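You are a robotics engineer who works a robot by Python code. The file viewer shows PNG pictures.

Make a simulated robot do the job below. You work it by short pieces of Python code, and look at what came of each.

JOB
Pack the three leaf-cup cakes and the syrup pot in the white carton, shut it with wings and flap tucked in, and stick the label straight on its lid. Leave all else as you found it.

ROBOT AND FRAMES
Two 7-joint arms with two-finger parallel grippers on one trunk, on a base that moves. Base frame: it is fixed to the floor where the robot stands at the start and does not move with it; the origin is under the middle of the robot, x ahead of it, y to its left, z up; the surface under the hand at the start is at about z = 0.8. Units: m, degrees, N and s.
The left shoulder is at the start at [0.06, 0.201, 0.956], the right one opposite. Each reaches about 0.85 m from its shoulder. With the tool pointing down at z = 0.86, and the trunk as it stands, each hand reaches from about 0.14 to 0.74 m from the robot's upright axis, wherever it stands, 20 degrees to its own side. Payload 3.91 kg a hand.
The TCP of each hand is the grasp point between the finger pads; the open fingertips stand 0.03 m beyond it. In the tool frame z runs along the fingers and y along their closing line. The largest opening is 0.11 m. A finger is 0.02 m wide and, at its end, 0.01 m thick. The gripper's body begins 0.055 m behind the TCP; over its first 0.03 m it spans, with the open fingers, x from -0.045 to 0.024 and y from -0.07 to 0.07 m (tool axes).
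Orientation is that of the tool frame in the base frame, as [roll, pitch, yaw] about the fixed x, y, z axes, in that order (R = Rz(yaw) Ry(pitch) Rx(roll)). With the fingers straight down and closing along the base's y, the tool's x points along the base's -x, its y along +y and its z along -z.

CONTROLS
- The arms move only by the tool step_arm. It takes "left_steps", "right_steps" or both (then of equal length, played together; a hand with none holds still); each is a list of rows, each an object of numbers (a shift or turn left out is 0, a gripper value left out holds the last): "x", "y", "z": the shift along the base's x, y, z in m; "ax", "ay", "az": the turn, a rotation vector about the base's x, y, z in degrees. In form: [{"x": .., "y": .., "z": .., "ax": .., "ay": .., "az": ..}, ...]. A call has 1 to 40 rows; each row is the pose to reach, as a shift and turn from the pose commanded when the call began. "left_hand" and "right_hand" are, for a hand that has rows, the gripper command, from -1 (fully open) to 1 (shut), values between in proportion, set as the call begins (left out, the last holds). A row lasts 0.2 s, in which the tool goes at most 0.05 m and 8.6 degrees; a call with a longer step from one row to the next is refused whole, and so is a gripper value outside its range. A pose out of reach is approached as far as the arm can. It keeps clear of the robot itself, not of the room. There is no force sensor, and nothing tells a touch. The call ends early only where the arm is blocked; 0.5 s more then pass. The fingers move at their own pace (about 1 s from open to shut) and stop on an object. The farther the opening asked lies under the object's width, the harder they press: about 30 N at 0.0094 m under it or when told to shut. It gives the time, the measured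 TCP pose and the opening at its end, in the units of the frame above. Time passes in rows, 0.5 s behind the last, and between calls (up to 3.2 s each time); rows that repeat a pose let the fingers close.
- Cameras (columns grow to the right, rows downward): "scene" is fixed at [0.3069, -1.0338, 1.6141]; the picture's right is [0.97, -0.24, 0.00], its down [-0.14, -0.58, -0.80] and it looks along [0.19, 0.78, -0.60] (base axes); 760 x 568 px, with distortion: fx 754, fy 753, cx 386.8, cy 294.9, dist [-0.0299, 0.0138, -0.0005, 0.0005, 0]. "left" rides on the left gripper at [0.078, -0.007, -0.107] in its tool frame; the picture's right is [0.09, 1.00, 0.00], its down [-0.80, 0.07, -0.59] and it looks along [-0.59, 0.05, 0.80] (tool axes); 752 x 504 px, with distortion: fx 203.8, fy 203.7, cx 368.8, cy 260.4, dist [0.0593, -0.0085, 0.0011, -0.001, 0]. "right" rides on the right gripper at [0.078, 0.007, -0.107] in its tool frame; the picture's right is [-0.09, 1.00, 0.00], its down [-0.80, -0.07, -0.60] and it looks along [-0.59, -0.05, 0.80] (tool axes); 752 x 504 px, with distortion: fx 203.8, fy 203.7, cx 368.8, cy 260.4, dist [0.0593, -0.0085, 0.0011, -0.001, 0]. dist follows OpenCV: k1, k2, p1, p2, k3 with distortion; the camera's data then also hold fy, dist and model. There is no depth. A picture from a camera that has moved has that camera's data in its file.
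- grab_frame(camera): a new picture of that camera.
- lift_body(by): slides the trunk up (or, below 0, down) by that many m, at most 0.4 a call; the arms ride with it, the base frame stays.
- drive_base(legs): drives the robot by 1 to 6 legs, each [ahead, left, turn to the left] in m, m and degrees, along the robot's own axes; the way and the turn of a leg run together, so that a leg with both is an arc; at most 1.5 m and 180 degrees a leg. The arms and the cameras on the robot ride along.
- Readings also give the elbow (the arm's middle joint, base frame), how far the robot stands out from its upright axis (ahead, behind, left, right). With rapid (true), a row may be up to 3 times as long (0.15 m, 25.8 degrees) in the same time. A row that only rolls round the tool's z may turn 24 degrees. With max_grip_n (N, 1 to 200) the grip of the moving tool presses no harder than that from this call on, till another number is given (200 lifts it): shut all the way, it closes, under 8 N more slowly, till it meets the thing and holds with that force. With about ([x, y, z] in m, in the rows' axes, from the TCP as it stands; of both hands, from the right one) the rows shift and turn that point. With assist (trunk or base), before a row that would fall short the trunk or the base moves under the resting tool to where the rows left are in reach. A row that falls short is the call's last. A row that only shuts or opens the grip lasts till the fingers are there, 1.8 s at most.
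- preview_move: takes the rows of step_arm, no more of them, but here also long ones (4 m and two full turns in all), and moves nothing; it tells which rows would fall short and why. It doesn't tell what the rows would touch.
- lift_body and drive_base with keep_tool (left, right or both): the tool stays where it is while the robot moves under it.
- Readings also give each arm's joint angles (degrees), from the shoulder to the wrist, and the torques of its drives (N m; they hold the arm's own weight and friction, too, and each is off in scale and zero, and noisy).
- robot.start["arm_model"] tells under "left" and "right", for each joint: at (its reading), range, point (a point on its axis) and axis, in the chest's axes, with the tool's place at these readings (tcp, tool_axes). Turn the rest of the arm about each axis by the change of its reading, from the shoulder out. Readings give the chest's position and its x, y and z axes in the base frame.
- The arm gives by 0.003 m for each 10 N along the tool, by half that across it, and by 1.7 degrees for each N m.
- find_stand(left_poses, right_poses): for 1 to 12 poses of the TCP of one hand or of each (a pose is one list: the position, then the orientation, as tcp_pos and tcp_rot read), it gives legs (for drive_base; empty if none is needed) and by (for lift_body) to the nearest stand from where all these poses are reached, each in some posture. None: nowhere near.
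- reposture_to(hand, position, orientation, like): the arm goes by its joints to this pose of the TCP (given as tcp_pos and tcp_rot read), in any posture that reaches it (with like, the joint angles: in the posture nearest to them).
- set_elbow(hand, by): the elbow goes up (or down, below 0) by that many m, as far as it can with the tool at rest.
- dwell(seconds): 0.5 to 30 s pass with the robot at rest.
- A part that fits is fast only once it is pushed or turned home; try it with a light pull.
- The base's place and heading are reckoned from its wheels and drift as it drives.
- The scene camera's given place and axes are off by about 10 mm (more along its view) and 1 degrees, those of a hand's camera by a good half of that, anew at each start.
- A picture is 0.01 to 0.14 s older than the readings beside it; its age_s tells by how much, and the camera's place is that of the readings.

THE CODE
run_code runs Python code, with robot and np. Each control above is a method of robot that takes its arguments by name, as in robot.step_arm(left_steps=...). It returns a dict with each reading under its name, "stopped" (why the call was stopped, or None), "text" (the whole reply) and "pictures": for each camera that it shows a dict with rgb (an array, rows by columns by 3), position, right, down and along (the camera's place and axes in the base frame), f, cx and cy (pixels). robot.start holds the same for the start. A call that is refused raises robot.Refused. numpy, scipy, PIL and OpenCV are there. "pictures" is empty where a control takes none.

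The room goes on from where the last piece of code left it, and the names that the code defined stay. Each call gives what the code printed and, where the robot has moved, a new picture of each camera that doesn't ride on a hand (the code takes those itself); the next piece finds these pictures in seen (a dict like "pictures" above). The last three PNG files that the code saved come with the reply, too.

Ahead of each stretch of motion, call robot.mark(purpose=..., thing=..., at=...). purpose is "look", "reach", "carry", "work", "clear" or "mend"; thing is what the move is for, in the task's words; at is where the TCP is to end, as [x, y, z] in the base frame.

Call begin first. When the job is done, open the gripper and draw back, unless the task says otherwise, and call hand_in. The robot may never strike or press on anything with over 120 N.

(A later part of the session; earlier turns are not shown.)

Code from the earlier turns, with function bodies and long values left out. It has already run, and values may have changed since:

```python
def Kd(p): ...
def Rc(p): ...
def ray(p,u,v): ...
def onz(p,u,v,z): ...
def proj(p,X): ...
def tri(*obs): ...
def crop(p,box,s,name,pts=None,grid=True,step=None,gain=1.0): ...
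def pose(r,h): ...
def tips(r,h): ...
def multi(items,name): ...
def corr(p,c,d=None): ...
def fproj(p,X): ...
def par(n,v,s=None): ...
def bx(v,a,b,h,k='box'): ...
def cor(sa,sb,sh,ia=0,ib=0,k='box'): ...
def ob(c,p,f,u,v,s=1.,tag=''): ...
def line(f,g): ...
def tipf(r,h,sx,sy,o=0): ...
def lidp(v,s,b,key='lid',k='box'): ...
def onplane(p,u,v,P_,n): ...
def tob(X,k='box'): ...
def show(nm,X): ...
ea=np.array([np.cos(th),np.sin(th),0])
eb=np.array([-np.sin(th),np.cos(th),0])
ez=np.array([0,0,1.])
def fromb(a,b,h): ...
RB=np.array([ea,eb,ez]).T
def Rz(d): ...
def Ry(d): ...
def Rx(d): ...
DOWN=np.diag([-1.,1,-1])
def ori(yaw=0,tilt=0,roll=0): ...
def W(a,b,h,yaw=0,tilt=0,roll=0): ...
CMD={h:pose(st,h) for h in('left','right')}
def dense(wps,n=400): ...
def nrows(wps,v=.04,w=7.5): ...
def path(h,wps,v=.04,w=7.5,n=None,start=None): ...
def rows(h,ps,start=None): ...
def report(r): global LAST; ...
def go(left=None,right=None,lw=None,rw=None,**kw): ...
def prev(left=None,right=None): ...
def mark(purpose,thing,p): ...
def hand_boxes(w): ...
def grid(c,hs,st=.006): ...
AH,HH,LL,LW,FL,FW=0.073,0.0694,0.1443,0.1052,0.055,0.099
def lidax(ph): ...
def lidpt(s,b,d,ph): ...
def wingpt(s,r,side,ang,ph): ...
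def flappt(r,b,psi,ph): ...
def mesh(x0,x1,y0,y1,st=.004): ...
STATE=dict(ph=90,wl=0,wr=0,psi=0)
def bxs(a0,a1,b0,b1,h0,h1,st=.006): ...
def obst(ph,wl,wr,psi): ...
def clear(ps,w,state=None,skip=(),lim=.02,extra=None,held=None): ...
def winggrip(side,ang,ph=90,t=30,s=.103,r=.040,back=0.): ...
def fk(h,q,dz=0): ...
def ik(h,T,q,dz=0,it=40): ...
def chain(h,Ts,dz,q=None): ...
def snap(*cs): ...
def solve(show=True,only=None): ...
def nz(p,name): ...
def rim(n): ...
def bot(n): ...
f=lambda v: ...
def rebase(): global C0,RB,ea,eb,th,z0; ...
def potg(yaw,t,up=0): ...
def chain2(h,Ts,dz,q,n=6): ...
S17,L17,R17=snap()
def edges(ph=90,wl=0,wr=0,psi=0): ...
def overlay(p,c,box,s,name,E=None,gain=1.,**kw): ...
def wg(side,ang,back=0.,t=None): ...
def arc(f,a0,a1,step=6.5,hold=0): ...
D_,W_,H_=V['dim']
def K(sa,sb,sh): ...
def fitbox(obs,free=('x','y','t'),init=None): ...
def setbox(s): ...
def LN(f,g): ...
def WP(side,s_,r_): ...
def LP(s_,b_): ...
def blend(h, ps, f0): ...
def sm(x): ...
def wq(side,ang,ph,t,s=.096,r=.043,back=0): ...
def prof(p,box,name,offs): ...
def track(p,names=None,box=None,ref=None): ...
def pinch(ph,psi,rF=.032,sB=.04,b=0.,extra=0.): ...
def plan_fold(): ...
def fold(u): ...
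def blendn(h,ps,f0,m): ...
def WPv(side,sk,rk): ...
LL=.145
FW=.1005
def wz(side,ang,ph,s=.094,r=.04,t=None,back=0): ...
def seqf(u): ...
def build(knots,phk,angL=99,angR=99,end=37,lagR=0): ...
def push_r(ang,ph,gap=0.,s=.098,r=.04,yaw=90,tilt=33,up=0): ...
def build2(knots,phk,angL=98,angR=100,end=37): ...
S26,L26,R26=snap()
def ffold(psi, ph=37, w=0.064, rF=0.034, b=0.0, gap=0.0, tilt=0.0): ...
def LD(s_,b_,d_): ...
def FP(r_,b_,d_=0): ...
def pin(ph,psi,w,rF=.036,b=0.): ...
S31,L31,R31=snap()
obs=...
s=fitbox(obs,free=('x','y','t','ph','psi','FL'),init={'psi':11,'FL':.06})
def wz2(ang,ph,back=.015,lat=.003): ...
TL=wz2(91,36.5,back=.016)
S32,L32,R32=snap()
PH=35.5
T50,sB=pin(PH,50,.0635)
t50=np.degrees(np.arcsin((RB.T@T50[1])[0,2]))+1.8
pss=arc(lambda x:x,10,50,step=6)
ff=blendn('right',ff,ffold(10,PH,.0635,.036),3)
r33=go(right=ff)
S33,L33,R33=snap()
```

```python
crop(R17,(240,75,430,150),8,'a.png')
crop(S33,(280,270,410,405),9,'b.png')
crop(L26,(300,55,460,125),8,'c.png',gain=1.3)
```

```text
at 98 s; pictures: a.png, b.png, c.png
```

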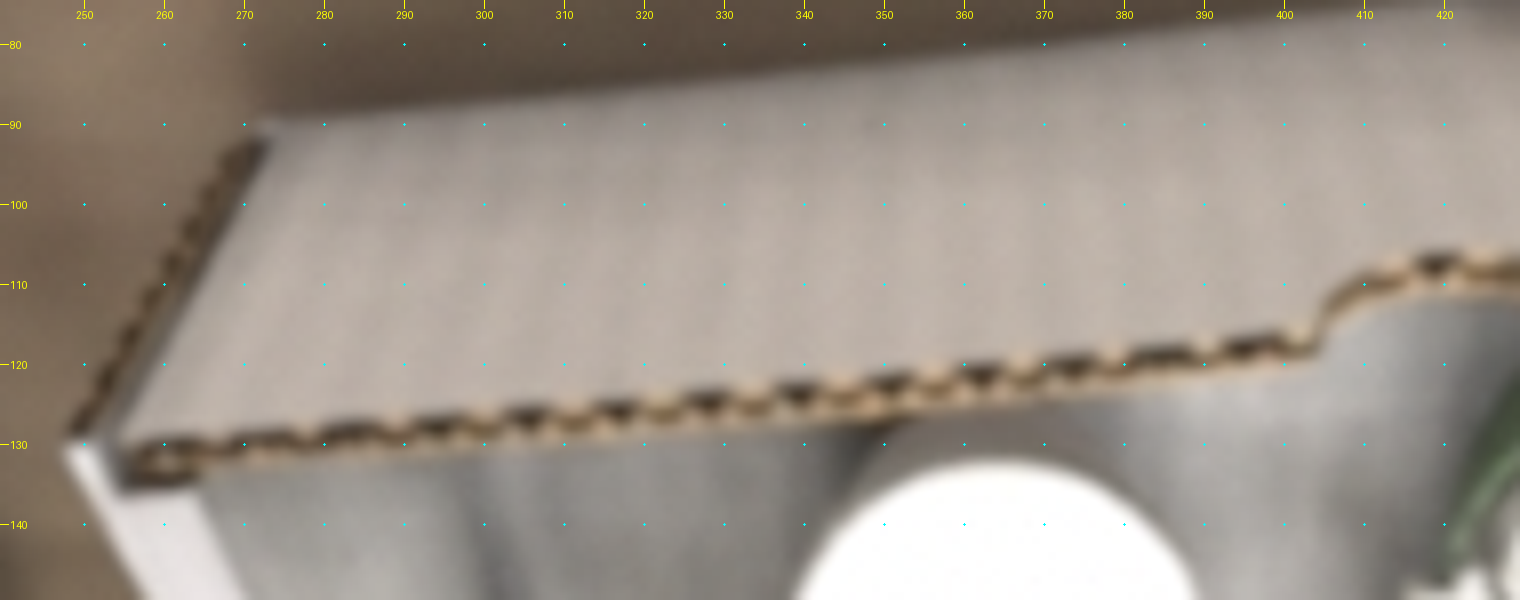

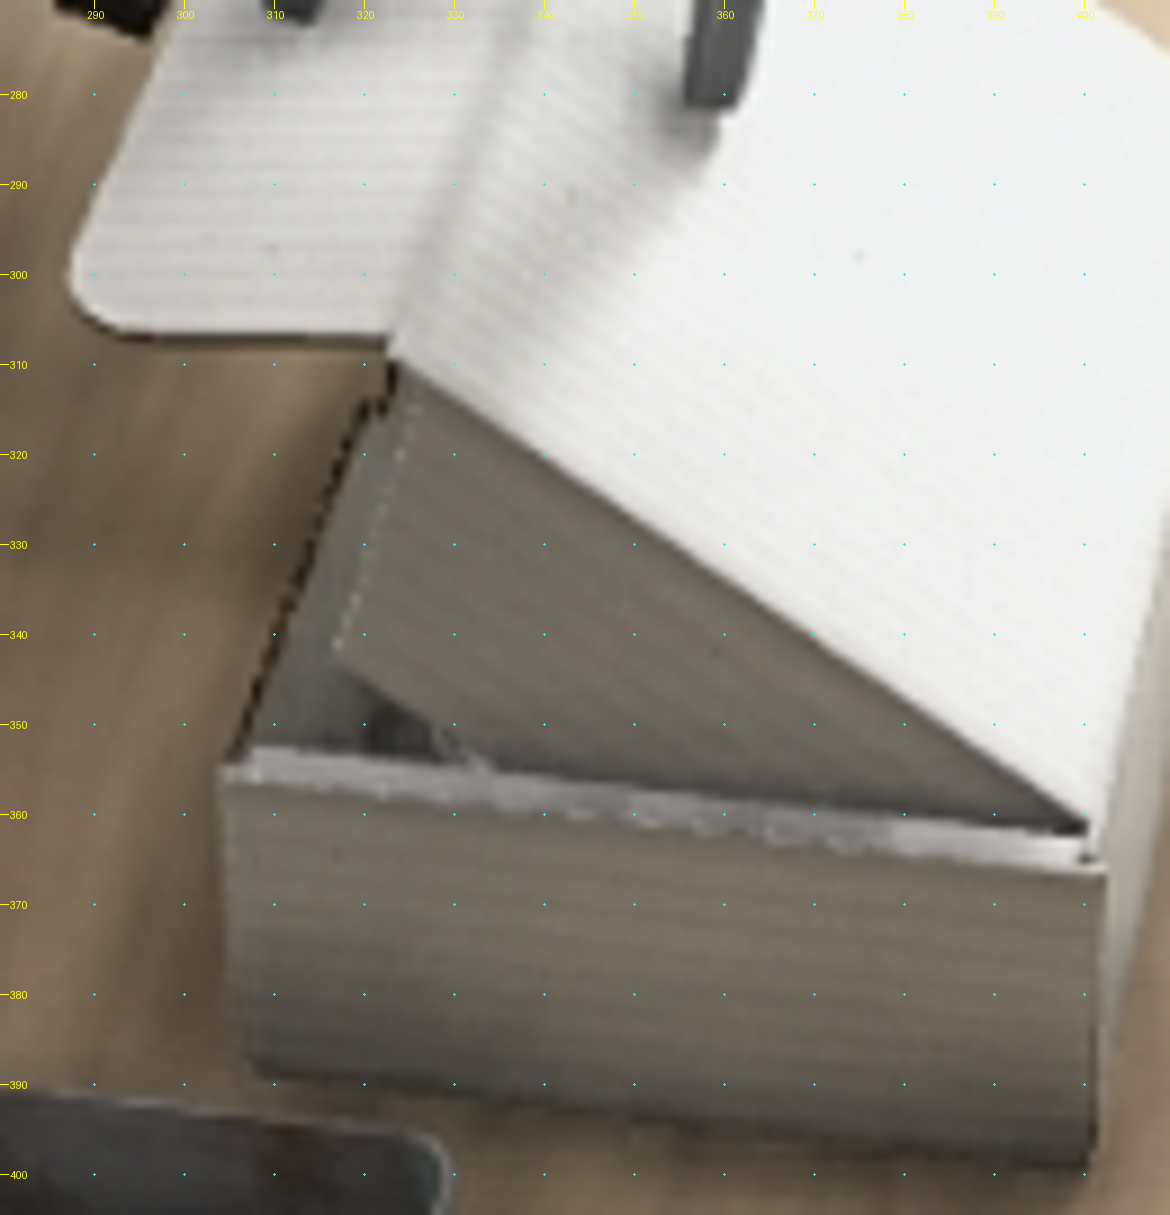

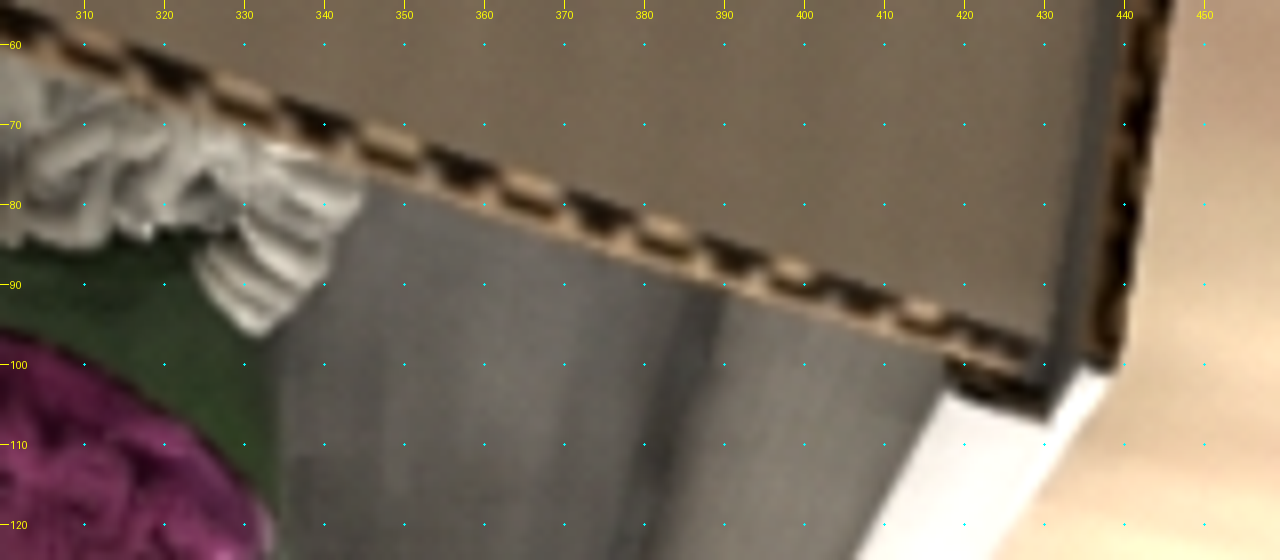

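```python
obs=[('scene',S33,K(-1,-1,1),304.3,356),('scene',S33,K(1,-1,1),402.5,366.3),('scene',S33,K(1,-1,0),401.3,399),('scene',S33,K(-1,-1,0),307,388.7),('scene',S33,K(1,1,1),420.3,279),
 ('scene',S33,LD(LL,-LW,-.001),323,309),('scene',S33,LN(FP('FL',0),FP('FL',.1)),288,296),('scene',S33,LN(FP('FL',0),FP('FL',.1)),298,273),('scene',S33,LN(FP(0,-FW),FP(.03,-FW)),297,307),
 ('right',R33,LN(LD(LL,0,-.0025),LD(LL,.1,-.0025)),346,70),('right',R33,LN(FP('FL',0),FP('FL',.1)),460,100),('right',R33,LN(FP('FL',0),FP('FL',.1)),440,235),('left',L33,LN(LD(LL,0,.001),LD(LL,.1,.001)),120,294)]
s=fitbox(obs,free=('x','y','t','ph','psi','FL'),init={'psi':45,'FL':.06})
T,sB=pin(35.3,57,.084,rF=.049); print(sB,tob(T[0]),(RB.T@T[1])[:,2],tob(CMD['right'][0]))
mark('work','flap of the carton',T[0])
r34=go(right=[CMD['right']]+path('right',[T],v=.004,w=2),rw=.084)
STATE.update(psi=54)
S34,L34,R34=snap()
print(r34['left_joint torques'],r34['right_joint torques'])
overlay(R34,'right',(200,60,540,310),4,'b.png'); overlay(S34,'scene',(270,200,440,410),5,'c.png');overlay(L34,'left',(0,100,460,320),3,'a.png',gain=1.3)
```

```text
{'x': 0.5123, 'y': -0.0856, 't': -21.8234, 'ph': 34.03, 'psi': 38.6495, 'FL': 0.0596} moved [-0.0011 -0.0103  0.    ] turn -0.30 res [-0.4 -0.7 -0.8 -0.2 -0.6  0.4 -0.7 -0.2 -0.5 -1.  -1.   0.4  0.1  0.
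 -0.  -1.  -0.  -0.   0.9]
0.04492859399381905 [-0.0463  0.      0.1623] [-0.0954  0.     -0.9954] [-0.0444 -0.      0.1717]
t 100.2 stopped None
left box [-0.0698  0.1056  0.1035] err [ 0.0006  0.0014 -0.0014] ang 0.7 w 0.0018 [-45.8, 65.2, -34.6, 129.6, -0.2, -72.0, 14.7]
right box [-0.0464 -0.      0.1659] err [-0.0002 -0.      0.0036] ang 0.4 w 0.0838 [-2.3, 42.5, 25.9, 90.6, -34.0, 67.6, -25.3]
[-4.32, -13.79, -2.28, -1.29, 0.68, -2.17, -0.13] [-4.09, -9.55, 1.98, -3.15, -0.3, 0.12, 0.05]
at 100 s; pictures: scene, b.png, c.png, a.png
```

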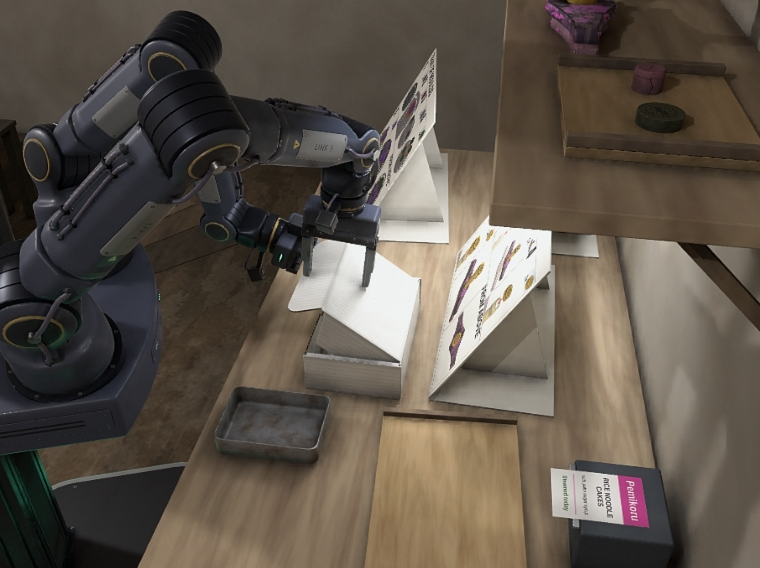

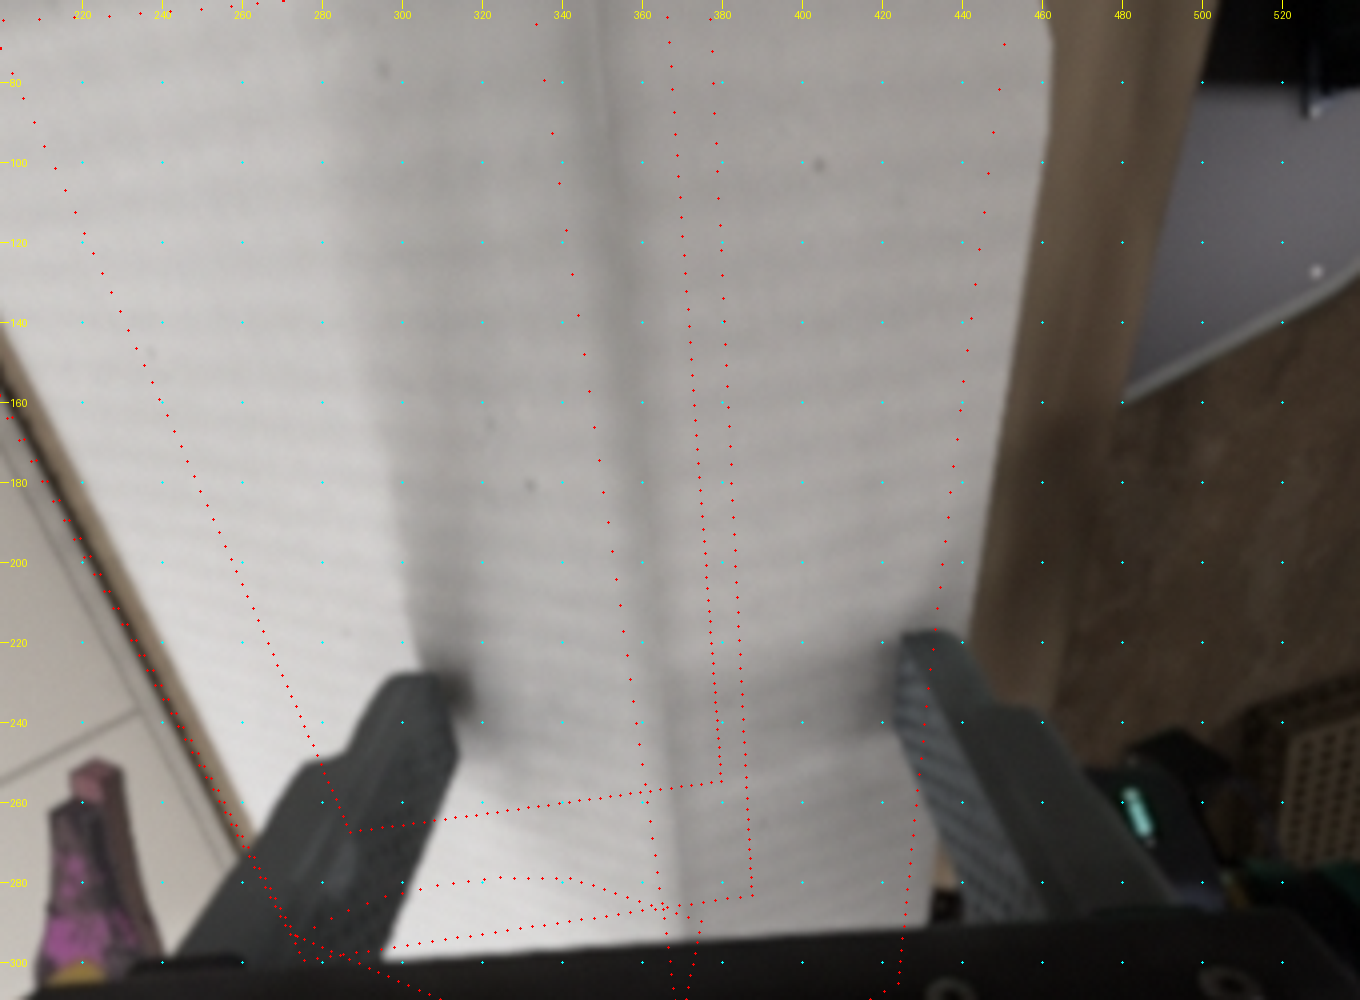

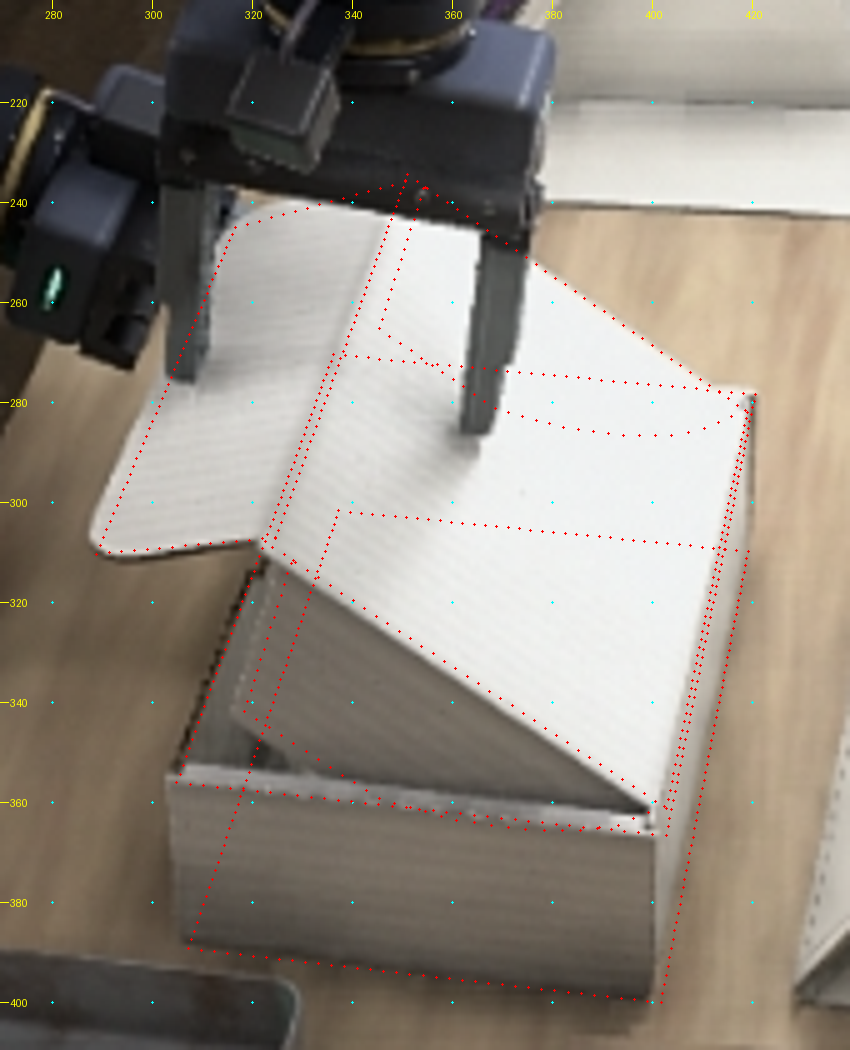

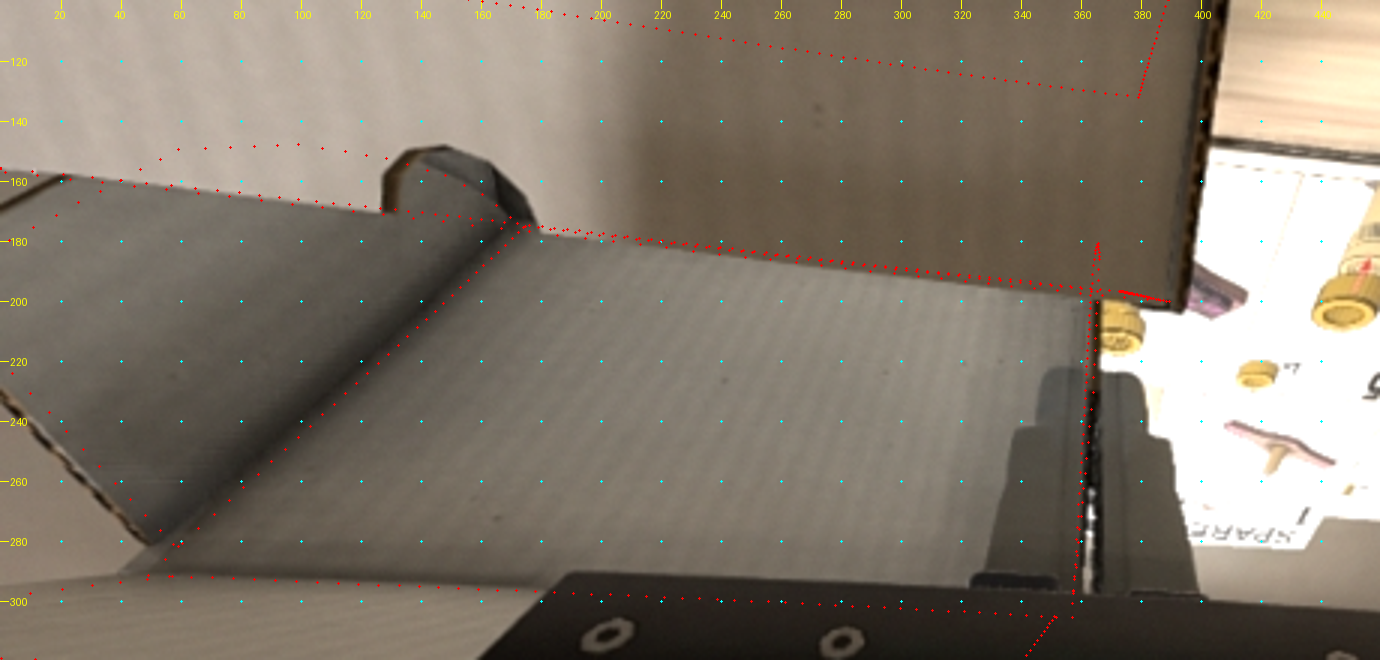

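```python
mark('clear','left wing',CMD['left'][0])
r35=go(lw=.022)
S35,L35,R35=snap()
print(r35['left_joint torques'],r35['right_joint torques'])
multi([(S34,(280,230,430,410),5),(S35,(280,230,430,410),5)],'c.png')
overlay(R35,'right',(200,60,540,310),3,'b.png')
```

```text
t 101.0 stopped None
left box [-0.0693  0.1046  0.1047] err [ 0.0011  0.0004 -0.0002] ang 0.1 w 0.0221 [-46.2, 64.7, -34.5, 129.6, 0.4, -70.8, 14.6]
right box [-0.047  -0.0011  0.1638] err [-0.0007 -0.0011  0.0015] ang 0.4 w 0.0841 [-2.3, 42.5, 25.8, 90.9, -34.2, 67.3, -25.1]
[-3.93, -12.07, -0.94, -0.66, 0.38, -1.19, -0.15] [-4.49, -10.74, 2.52, -5.2, -0.41, -0.02, 0.01]
at 101 s; pictures: scene, c.png, b.png
```

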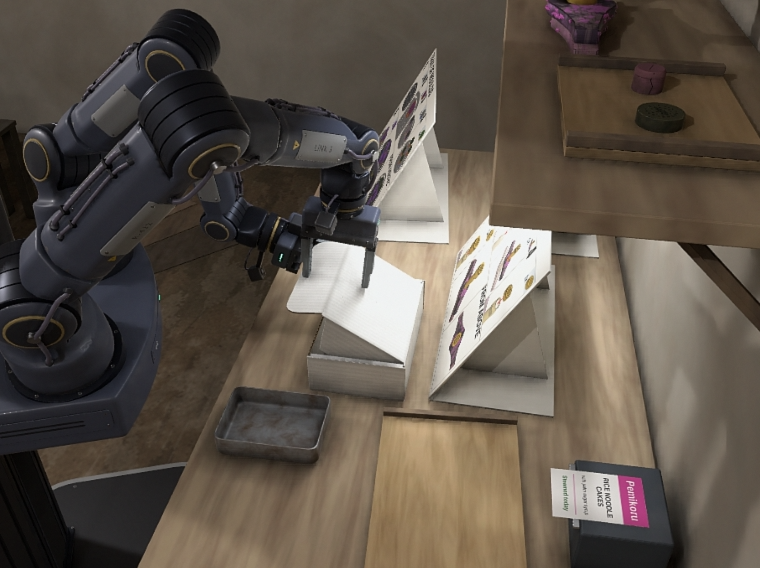

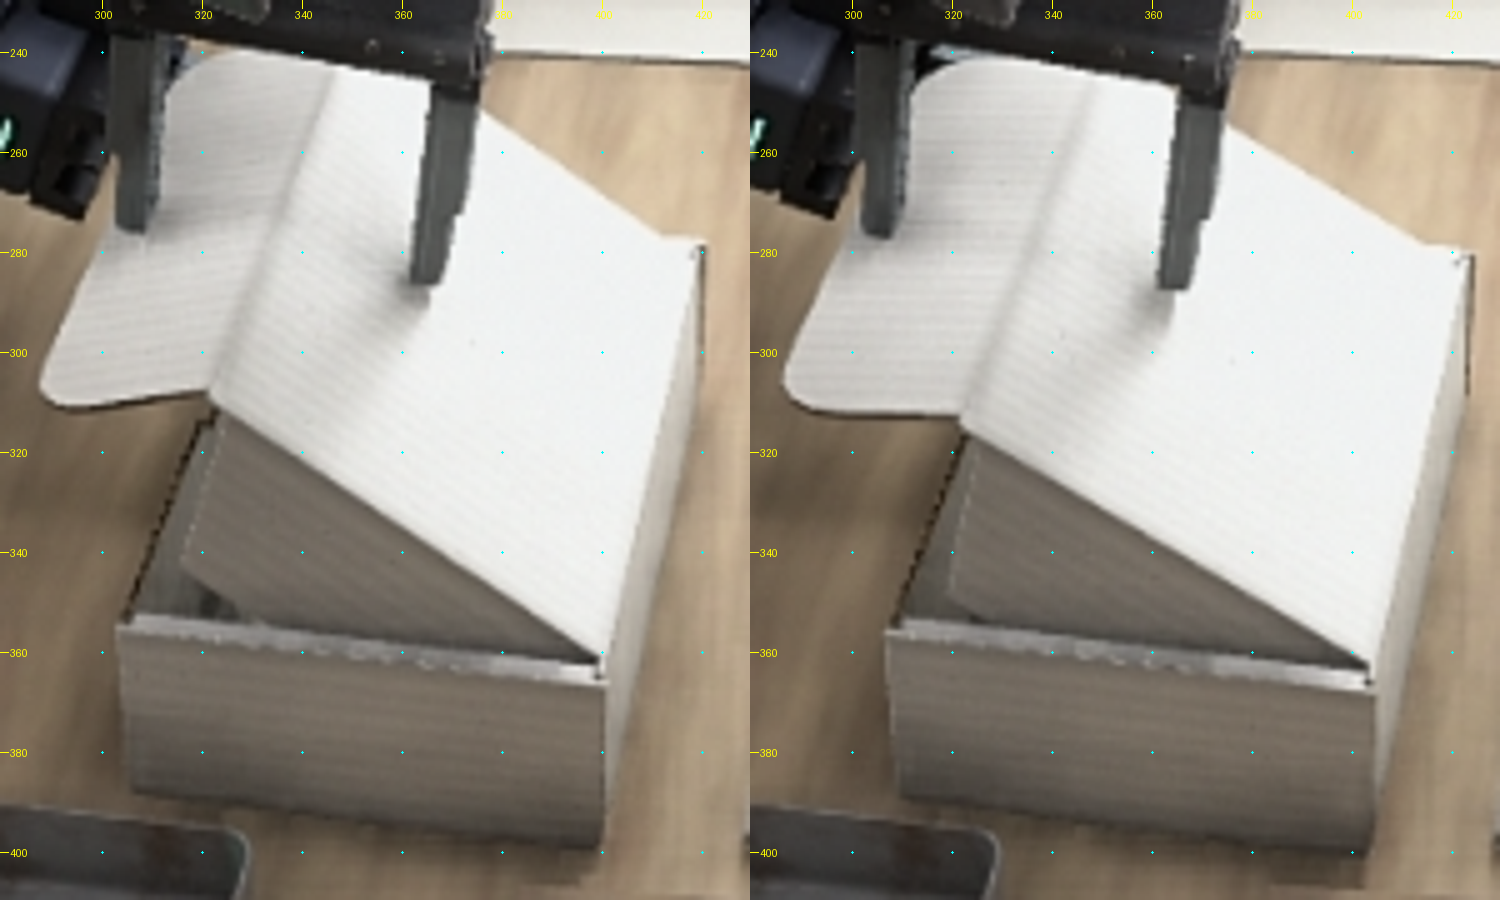

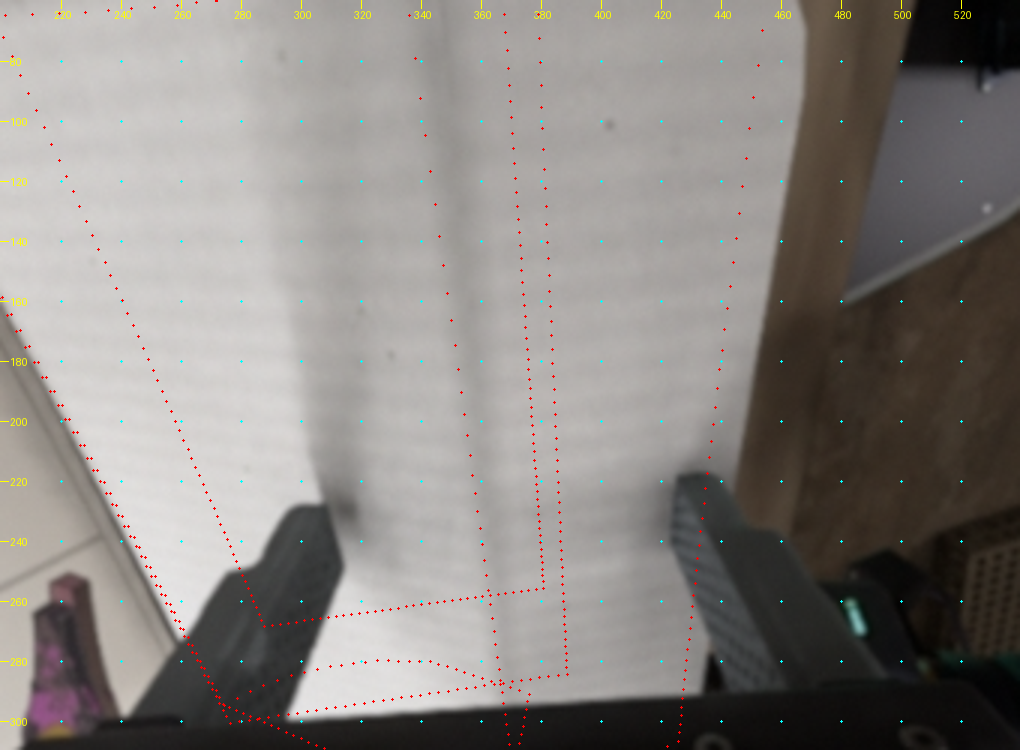

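```python
FL=.06
obs=[('scene',S35,K(-1,-1,1),306.7,356),('scene',S35,K(1,-1,1),404.7,368),('scene',S35,K(1,-1,0),403,400.5),('scene',S35,K(-1,-1,0),309.5,389),('scene',S35,K(1,1,1),424.5,280.5),
 ('scene',S35,LD(LL,-LW,-.001),322,315),('scene',S35,LN(FP(FL,0),FP(FL,.1)),287,302),('scene',S35,LN(FP(FL,0),FP(FL,.1)),298,277),('scene',S35,LN(FP(0,-FW),FP(.03,-FW)),297,312.3),
 ('right',R35,LN(LD(LL,0,-.0025),LD(LL,.1,-.0025)),346,70),('right',R35,LN(FP(FL,0),FP(FL,.1)),465,100),('right',R35,LN(FP(FL,0),FP(FL,.1)),445.5,215)]
s=fitbox(obs,free=('x','y','t','ph','psi'),init={'psi':40}); setbox(s)
overlay(S35,'scene',(270,220,440,410),6,'c.png')
def cloud(T,w): return np.vstack([tob(T[0])+grid(np.array(c),np.array(hs),.008)@(RB.T@T[1]).T for nm,c,hs in hand_boxes(w)])
Rfut=np.vstack([cloud(CMD['right'],.084),cloud(pin(31,75,.07,.049)[0],.07),cloud(pin(27,110,.05,.045)[0],.05)])
def stop(yaw,side,fwd,b,h,gap=0.):
    Rb=Ry(-fwd)@Rx(-side)@Rz(yaw)@DOWN
    pts=np.array([[x,y,z] for x in(-.01,.01) for y in(-.01,.01) for z in np.linspace(.004,.03,8)]+[[x,y,z] for x in(-.01,.01) for y in(-.015,.015) for z in np.linspace(-.03,.004,8)])@Rb.T
    t=np.array([0,b,h])-Rb@[0,0,.03]; P_=pts+t; t[0]=D_/2+gap-P_[P_[:,2]<H_+.002,0].min()
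    return fromb(*t),RB@Rb
for yaw in(-90,-60,0):
  for side,fwd in((20,0),(30,0),(25,10),(35,10)):
    T=stop(yaw,side,fwd,.012,.05); q,e,pts=ik('left',T,[-6,68,23,31,-18,90,-92-(-90-yaw)],.11)
    print(yaw,side,fwd,tob(T[0]).round(3),q.round(),'e%.3f'%e,end=' '); clear([T],0,extra={'R':Rfut},skip=[('tip','walls'),('fing','walls'),('tip','lid'),('fing','lid'),('tip','wl'),('fing','wl')],lim=.025)
```

```text
{'x': 0.5177, 'y': -0.0897, 't': -22.7784, 'ph': 29.1712, 'psi': 32.7571} moved [ 0.0055 -0.0121  0.    ] turn -1.26 res [ 0.1 -0.1 -0.3 -0.3  0.3  0.5 -0.4  0.1 -0.  -1.1 -1.   0.3  0.2 -0.4
 -0.1 -0.4  0.2 -0.2]
-90 20 0 [0.085 0.022 0.078] [-16.  81.  21.  35. -20.  73. -84.] e0.000 clear [((0.0121, 0), ('wrist', 'R')), ((0.0154, 0), ('body', 'R')), ((0.0173, 0), ('body', 'lid')), ((0.0203, 0), ('body', 'sign')), ((0.024, 0), ('flange', 'R'))]
-90 30 0 [0.09  0.027 0.076] [-11.  84.  25.  31. -15.  75. -89.] e0.000 clear [((0.0108, 0), ('body', 'sign')), ((0.0109, 0), ('body', 'lid'))]
-90 25 10 [0.094 0.025 0.077] [-10.  77.  25.  47. -20.  58. -88.] e0.000 clear [((0.0033, 0), ('body', 'lid')), ((0.0192, 0), ('back', 'R')), ((0.0226, 0), ('body', 'sign')), ((0.0228, 0), ('wrist', 'R')), ((0.0234, 0), ('body', 'R')), ((0.0238, 0), ('tip', 'sign')), ((0.024, 0), ('flange', 'R'))]
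-90 35 10 [0.094 0.029 0.074] [ -5.  80.  30.  44. -15.  61. -96.] e0.000 clear [((-0.0021, 0), ('body', 'lid')), ((0.0145, 0), ('body', 'wl')), ((0.0159, 0), ('body', 'sign')), ((0.0232, 0), ('tip', 'sign'))]
-60 20 0 [0.089 0.022 0.078] [-16.  82.  21.  33. -20.  75. -54.] e0.000 clear [((0.01, 0), ('body', 'R')), ((0.0169, 0), ('body', 'sign'))]
-60 30 0 [0.089 0.027 0.076] [-11.  84.  25.  32. -15.  75. -59.] e0.000 clear [((0.0125, 0), ('body', 'sign')), ((0.0213, 0), ('body', 'R'))]
-60 25 10 [0.097 0.025 0.077] [-11.  78.  24.  45. -20.  59. -58.] e0.000 clear [((0.0129, 0), ('body', 'R')), ((0.0152, 0), ('body', 'lid')), ((0.021, 0), ('body', 'sign')), ((0.0225, 0), ('tip', 'sign')), ((0.0237, 0), ('wrist', 'R'))]
-60 35 10 [0.096 0.029 0.074] [ -6.  80.  29.  43. -14.  61. -66.] e0.000 clear [((0.0108, 0), ('body', 'lid')), ((0.0156, 0), ('body', 'sign')), ((0.0237, 0), ('tip', 'sign')), ((0.0243, 0), ('cam', 'lid')), ((0.0243, 0), ('cam', 'wl'))]
0 20 0 [0.085 0.022 0.078] [-16.  81.  21.  35. -20.  73.   6.] e0.000 clear [((0.0004, 0), ('cam', 'R')), ((0.0121, 0), ('wrist', 'R')), ((0.0234, 0), ('stalk', 'R')), ((0.024, 0), ('flange', 'R'))]
0 30 0 [0.085 0.027 0.076] [-11.  83.  25.  34. -15.  74.   1.] e0.000 clear [((0.0141, 0), ('body', 'lid')), ((0.0141, 0), ('body', 'wl')), ((0.0179, 0), ('cam', 'lid')), ((0.0193, 0), ('body', 'walls')), ((0.0199, 0), ('cam', 'wl'))]
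0 25 10 [0.089 0.025 0.077] [-10.  76.  24.  49. -20.  57.   2.] e0.000 clear [((0.0028, 0), ('cam', 'lid')), ((0.0156, 0), ('body', 'lid')), ((0.0156, 0), ('body', 'wl')), ((0.0161, 0), ('cam', 'wl')), ((0.0178, 0), ('body', 'R')), ((0.0195, 0), ('cam', 'flap')), ((0.0215, 0), ('wrist', 'R')), ((0.0224, 0), ('flange', 'R')), ((0.0232, 0), ('body', 'walls')), ((0.0244, 0), ('cam', 'R'))]
0 35 10 [0.088 0.029 0.074] [ -5.  79.  29.  46. -14.  59.  -6.] e0.000 clear [((-0.0044, 0), ('cam', 'lid')), ((-0.0037, 0), ('cam', 'wl')), ((0.0058, 0), ('body', 'walls')), ((0.0063, 0), ('body', 'lid')), ((0.0063, 0), ('body', 'wl')), ((0.0189, 0), ('cam', 'flap')), ((0.0236, 0), ('body', 'R'))]
at 101 s; pictures: c.png
```

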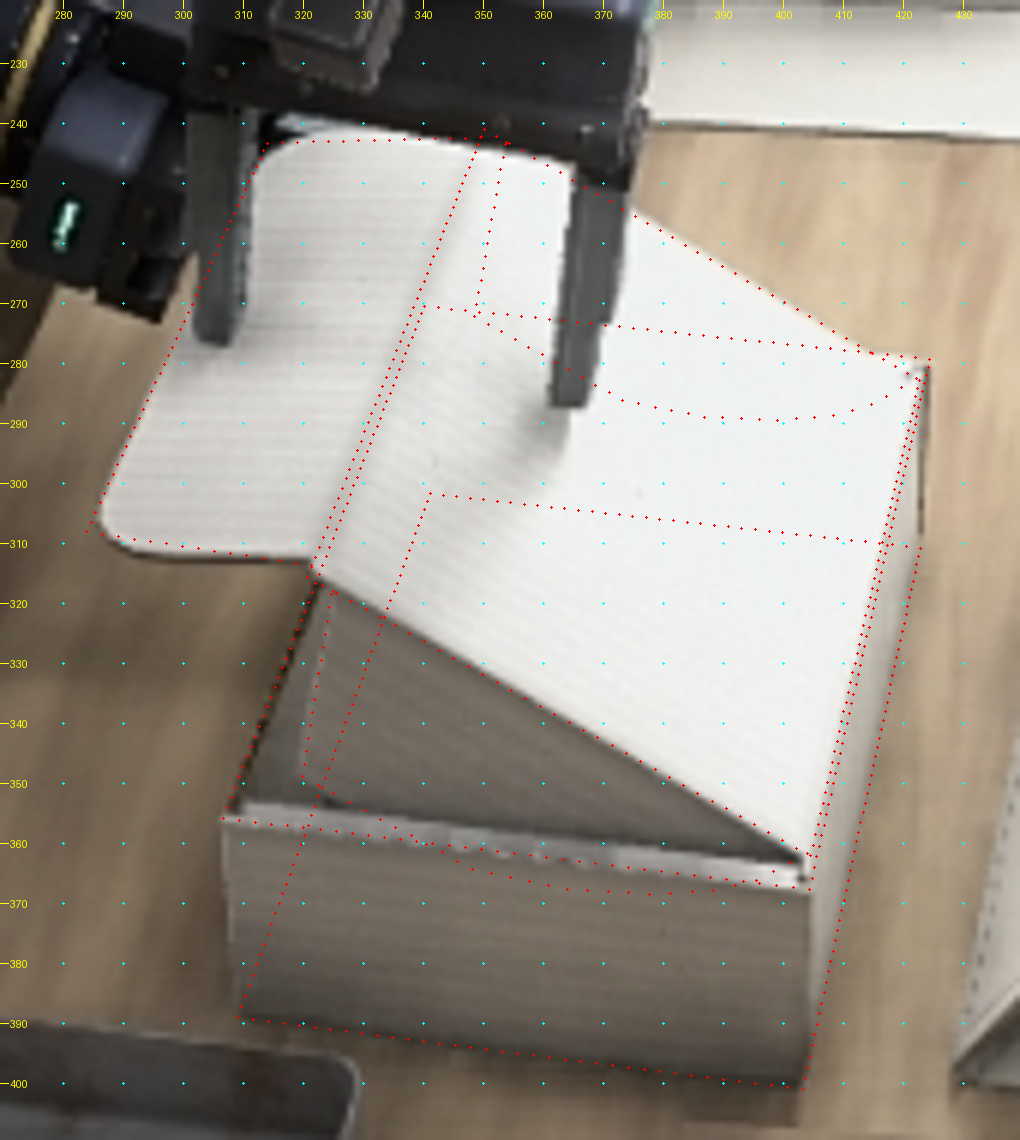

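```python
STATE.update(ph=30.3,psi=38)
p0,R0=CMD['left']
a1=path('left',[(p0-R0[:,2]*.028+eb*.004,R0)],v=.015)
Ts=stop(-65,26,0,.012,.051,gap=.001)
def up(T,dh=0,da=0,db=0): return (T[0]+ez*dh+ea*da+eb*db,T[1])
wps=[W(-.11,.18,.125,0,62),W(-.05,.205,.165,-10,25),up(stop(-50,18,4,.012,.051),.07,-.012,.135),up(Ts,.04,.008,.045),up(Ts,.006,.006,.004)]
a2=path('left',wps,v=.035,start=a1[-1]); a2+=path('left',[Ts],v=.005,start=a2[-1]); print(len(a1),len(a2))
Rn={'R':cloud(CMD['right'],.084)}
clear(a1,.022,extra=Rn); clear(a2,0,extra=Rn,lim=.025)
prev(left=a1+a2)
fut=[pin(30,60,.08,.048)[0],pin(29,85,.066,.047)[0],pin(26.5,112,.05,.045)[0],pin(20,110,.05,.045)[0]]
prev(a1+a2,[CMD['right']]*len(a1+a2)+fut)
q=r35['left_joint angles']
for i,T in enumerate(a1+a2):
    q,e,pts=ik('left',T,q,.11,it=12)
    if i%3==0 or i==len(a1+a2)-1: print(i,q.round(),round(e,4),tob(pts[3]).round(2))
```

```text
4 24
clear [((0.0062, 0), ('fing', 'flap')), ((0.0106, 0), ('tip', 'wl')), ((0.0142, 3), ('tip', 'flap')), ((0.0174, 0), ('body', 'flap')), ((0.0181, 0), ('tip', 'walls'))]
clear [((0.0013, 23), ('fing', 'lid')), ((0.0014, 23), ('tip', 'walls')), ((0.0021, 23), ('fing', 'walls')), ((0.0025, 23), ('tip', 'lid')), ((0.008, 0), ('fing', 'flap')), ((0.0129, 19), ('body', 'sign')), ((0.0144, 23), ('body', 'R')), ((0.0168, 0), ('tip', 'flap')), ((0.0239, 23), ('body', 'lid'))]
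every row is in reach
every row is in reach
0 [-46.  65. -35. 130.  -0. -71.  15.] 0.0 [-0.28  0.03  0.48]
3 [-46.  63. -35. 135.  -1. -74.  14.] 0.0 [-0.28  0.03  0.48]
6 [-39.  51. -46. 132. -27. -58.  19.] 0.0 [-0.32  0.09  0.52]
9 [-27.  33. -26. 115. -81. -10.  58.] 0.0 [-0.39  0.17  0.56]
12 [ -45.   52.  -59.   93. -125.  -46.  108.] 0.0 [-0.32  0.07  0.52]
15 [ -35.   66.  -60.   64. -125.  -70.  103.] 0.0 [-0.25  0.08  0.45]
18 [ -27.   80.  -60.   33. -122.  -88.  103.] 0.0 [-0.22  0.1   0.37]
21 [ -28.   88.  -58.   24. -116.  -88.  100.] 0.0 [-0.2   0.07  0.33]
24 [ -31.   90.  -59.   29. -113.  -85.   99.] 0.0 [-0.21  0.05  0.33]
27 [ -33.   89.  -60.   32. -112.  -84.   97.] 0.0 [-0.21  0.04  0.33]
at 101 s; pictures: scene
```

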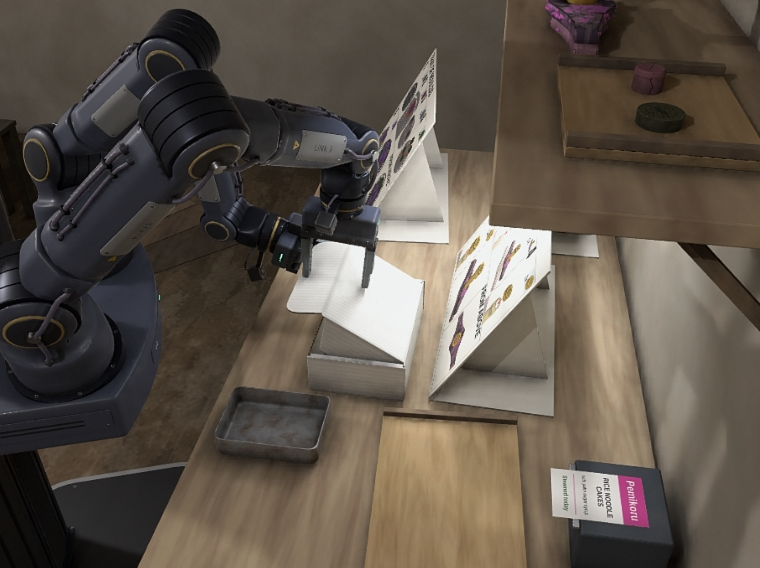

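```python
for y1,y2 in[(0,0),(8,10),(12,18),(15,25),(20,32)]:
    wps=[W(-.11,.18,.125,y1,60),W(-.06,.205,.16,y2,25),W(-.01,.195,.165,y2-20,5),up(stop(-50,18,2,.012,.051),.07,-.012,.135),up(Ts,.04,.008,.045),up(Ts,.006,.006,.004)]
    a2=path('left',wps,v=.035,start=a1[-1]); q=r35['left_joint angles']; o=[]
    for i,T in enumerate(a1+a2):
        q,e,pts=ik('left',T,q,.11,it=8); o.append((int(q[4]),int(q[5])))
    print(y1,y2,len(a2),o[4:18],o[-1],tob(pts[3]).round(2)); prev(left=a1+a2)
```

```text
0 0 22 [(-5, -72), (-16, -66), (-27, -54), (-35, -38), (-47, -22), (-70, 1), (-54, 21), (-47, 34), (-44, 43), (-42, 52), (-41, 61), (-41, 68), (-39, 71), (-38, 74)] (-33, 79) [-0.21  0.17  0.31]
every row is in reach
8 10 23 [(-3, -71), (-9, -64), (-13, -51), (-19, -35), (-25, -18), (-33, -1), (-35, 15), (-31, 28), (-28, 37), (-26, 47), (-25, 56), (-25, 63), (-24, 65), (-23, 68)] (-18, 77) [-0.21  0.16  0.32]
every row is in reach
12 18 24 [(-2, -71), (-6, -63), (-6, -51), (-9, -34), (-12, -18), (-15, -2), (-16, 12), (-15, 24), (-14, 34), (-13, 43), (-12, 53), (-11, 60), (-11, 62), (-10, 64)] (-6, 77) [-0.21  0.15  0.33]
every row is in reach
15 25 25 [(-1, -71), (-3, -63), (-1, -51), (-1, -35), (-2, -19), (-3, -4), (-3, 9), (-2, 23), (-2, 32), (-2, 41), (-1, 51), (-1, 59), (-1, 60), (0, 62)] (2, 77) [-0.21  0.14  0.34]
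every row is in reach
20 32 27 [(0, -71), (0, -63), (4, -53), (8, -40), (9, -25), (11, -10), (12, 3), (12, 17), (12, 28), (11, 36), (11, 45), (10, 54), (10, 59), (10, 61)] (13, 77) [-0.21  0.12  0.34]
every row is in reach
at 101 s; pictures: scene
```

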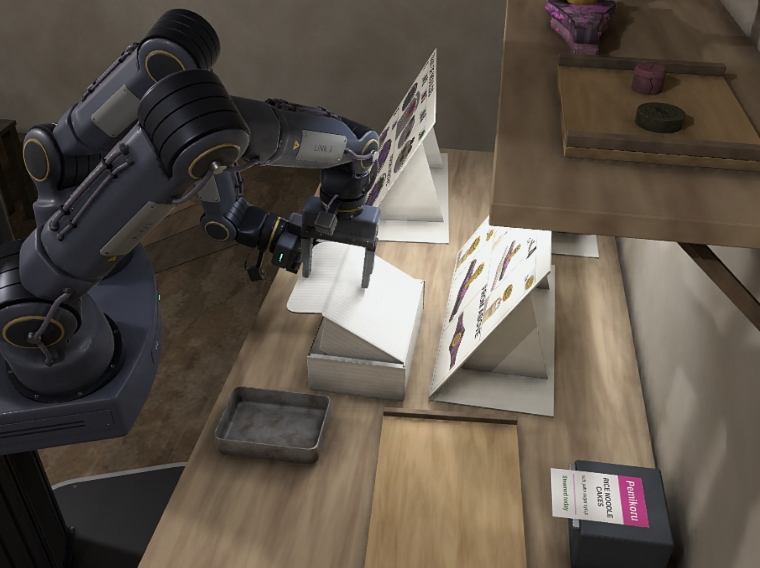

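```python
wps=[W(-.11,.18,.125,8,60),W(-.06,.205,.16,10,25),W(-.01,.195,.165,-10,5),up(stop(-50,18,2,.012,.051),.07,-.012,.135),up(Ts,.04,.006,.045),up(Ts,.006,.005,.004)]
a2=path('left',wps,v=.035,start=a1[-1]); a2+=path('left',[Ts],v=.005,start=a2[-1])
clear(a2,0,extra=Rn,lim=.02)
mark('clear','left wing',a1[-1][0]); go(a1)
mark('reach','back wall of the carton',Ts[0])
r36=go(a2,lw=0)
S36,L36,R36=snap()
print(tob(r36['left_elbow']))
overlay(L36,'left',(150,60,560,310),3,'a.png'); overlay(S36,'scene',(270,200,460,410),5,'c.png')
```

```text
clear [((0.0013, 26), ('fing', 'lid')), ((0.0014, 26), ('tip', 'walls')), ((0.0021, 26), ('fing', 'walls')), ((0.0025, 26), ('tip', 'lid')), ((0.008, 0), ('fing', 'flap')), ((0.0137, 22), ('body', 'sign')), ((0.0144, 26), ('body', 'R')), ((0.0171, 0), ('tip', 'flap'))]
t 102.1 stopped None
left box [-0.1048  0.1074  0.1146] err [-0.001   0.0007  0.0008] ang 0.3 w 0.0221 [-46.6, 62.6, -35.0, 135.2, -0.4, -74.3, 14.2]
right box [-0.0518 -0.0015  0.1639] err [-0.0006 -0.0011  0.0016] ang 0.5 w 0.0841 [-2.3, 42.6, 25.8, 90.8, -34.2, 67.3, -25.2]
t 107.9 stopped None
left box [0.0902 0.0255 0.0776] err [ 0.0009  0.0003 -0.0003] ang 0.2 w 0.0001 [-13.7, 82.2, 21.6, 33.1, -15.1, 74.3, -62.3]
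right box [-0.0517 -0.0015  0.1639] err [-0.0005 -0.001   0.0016] ang 0.4 w 0.084 [-2.3, 42.4, 25.8, 91.0, -34.2, 67.2, -25.1]
[-0.2102  0.1635  0.3309]
at 108 s; pictures: scene, a.png, c.png
```

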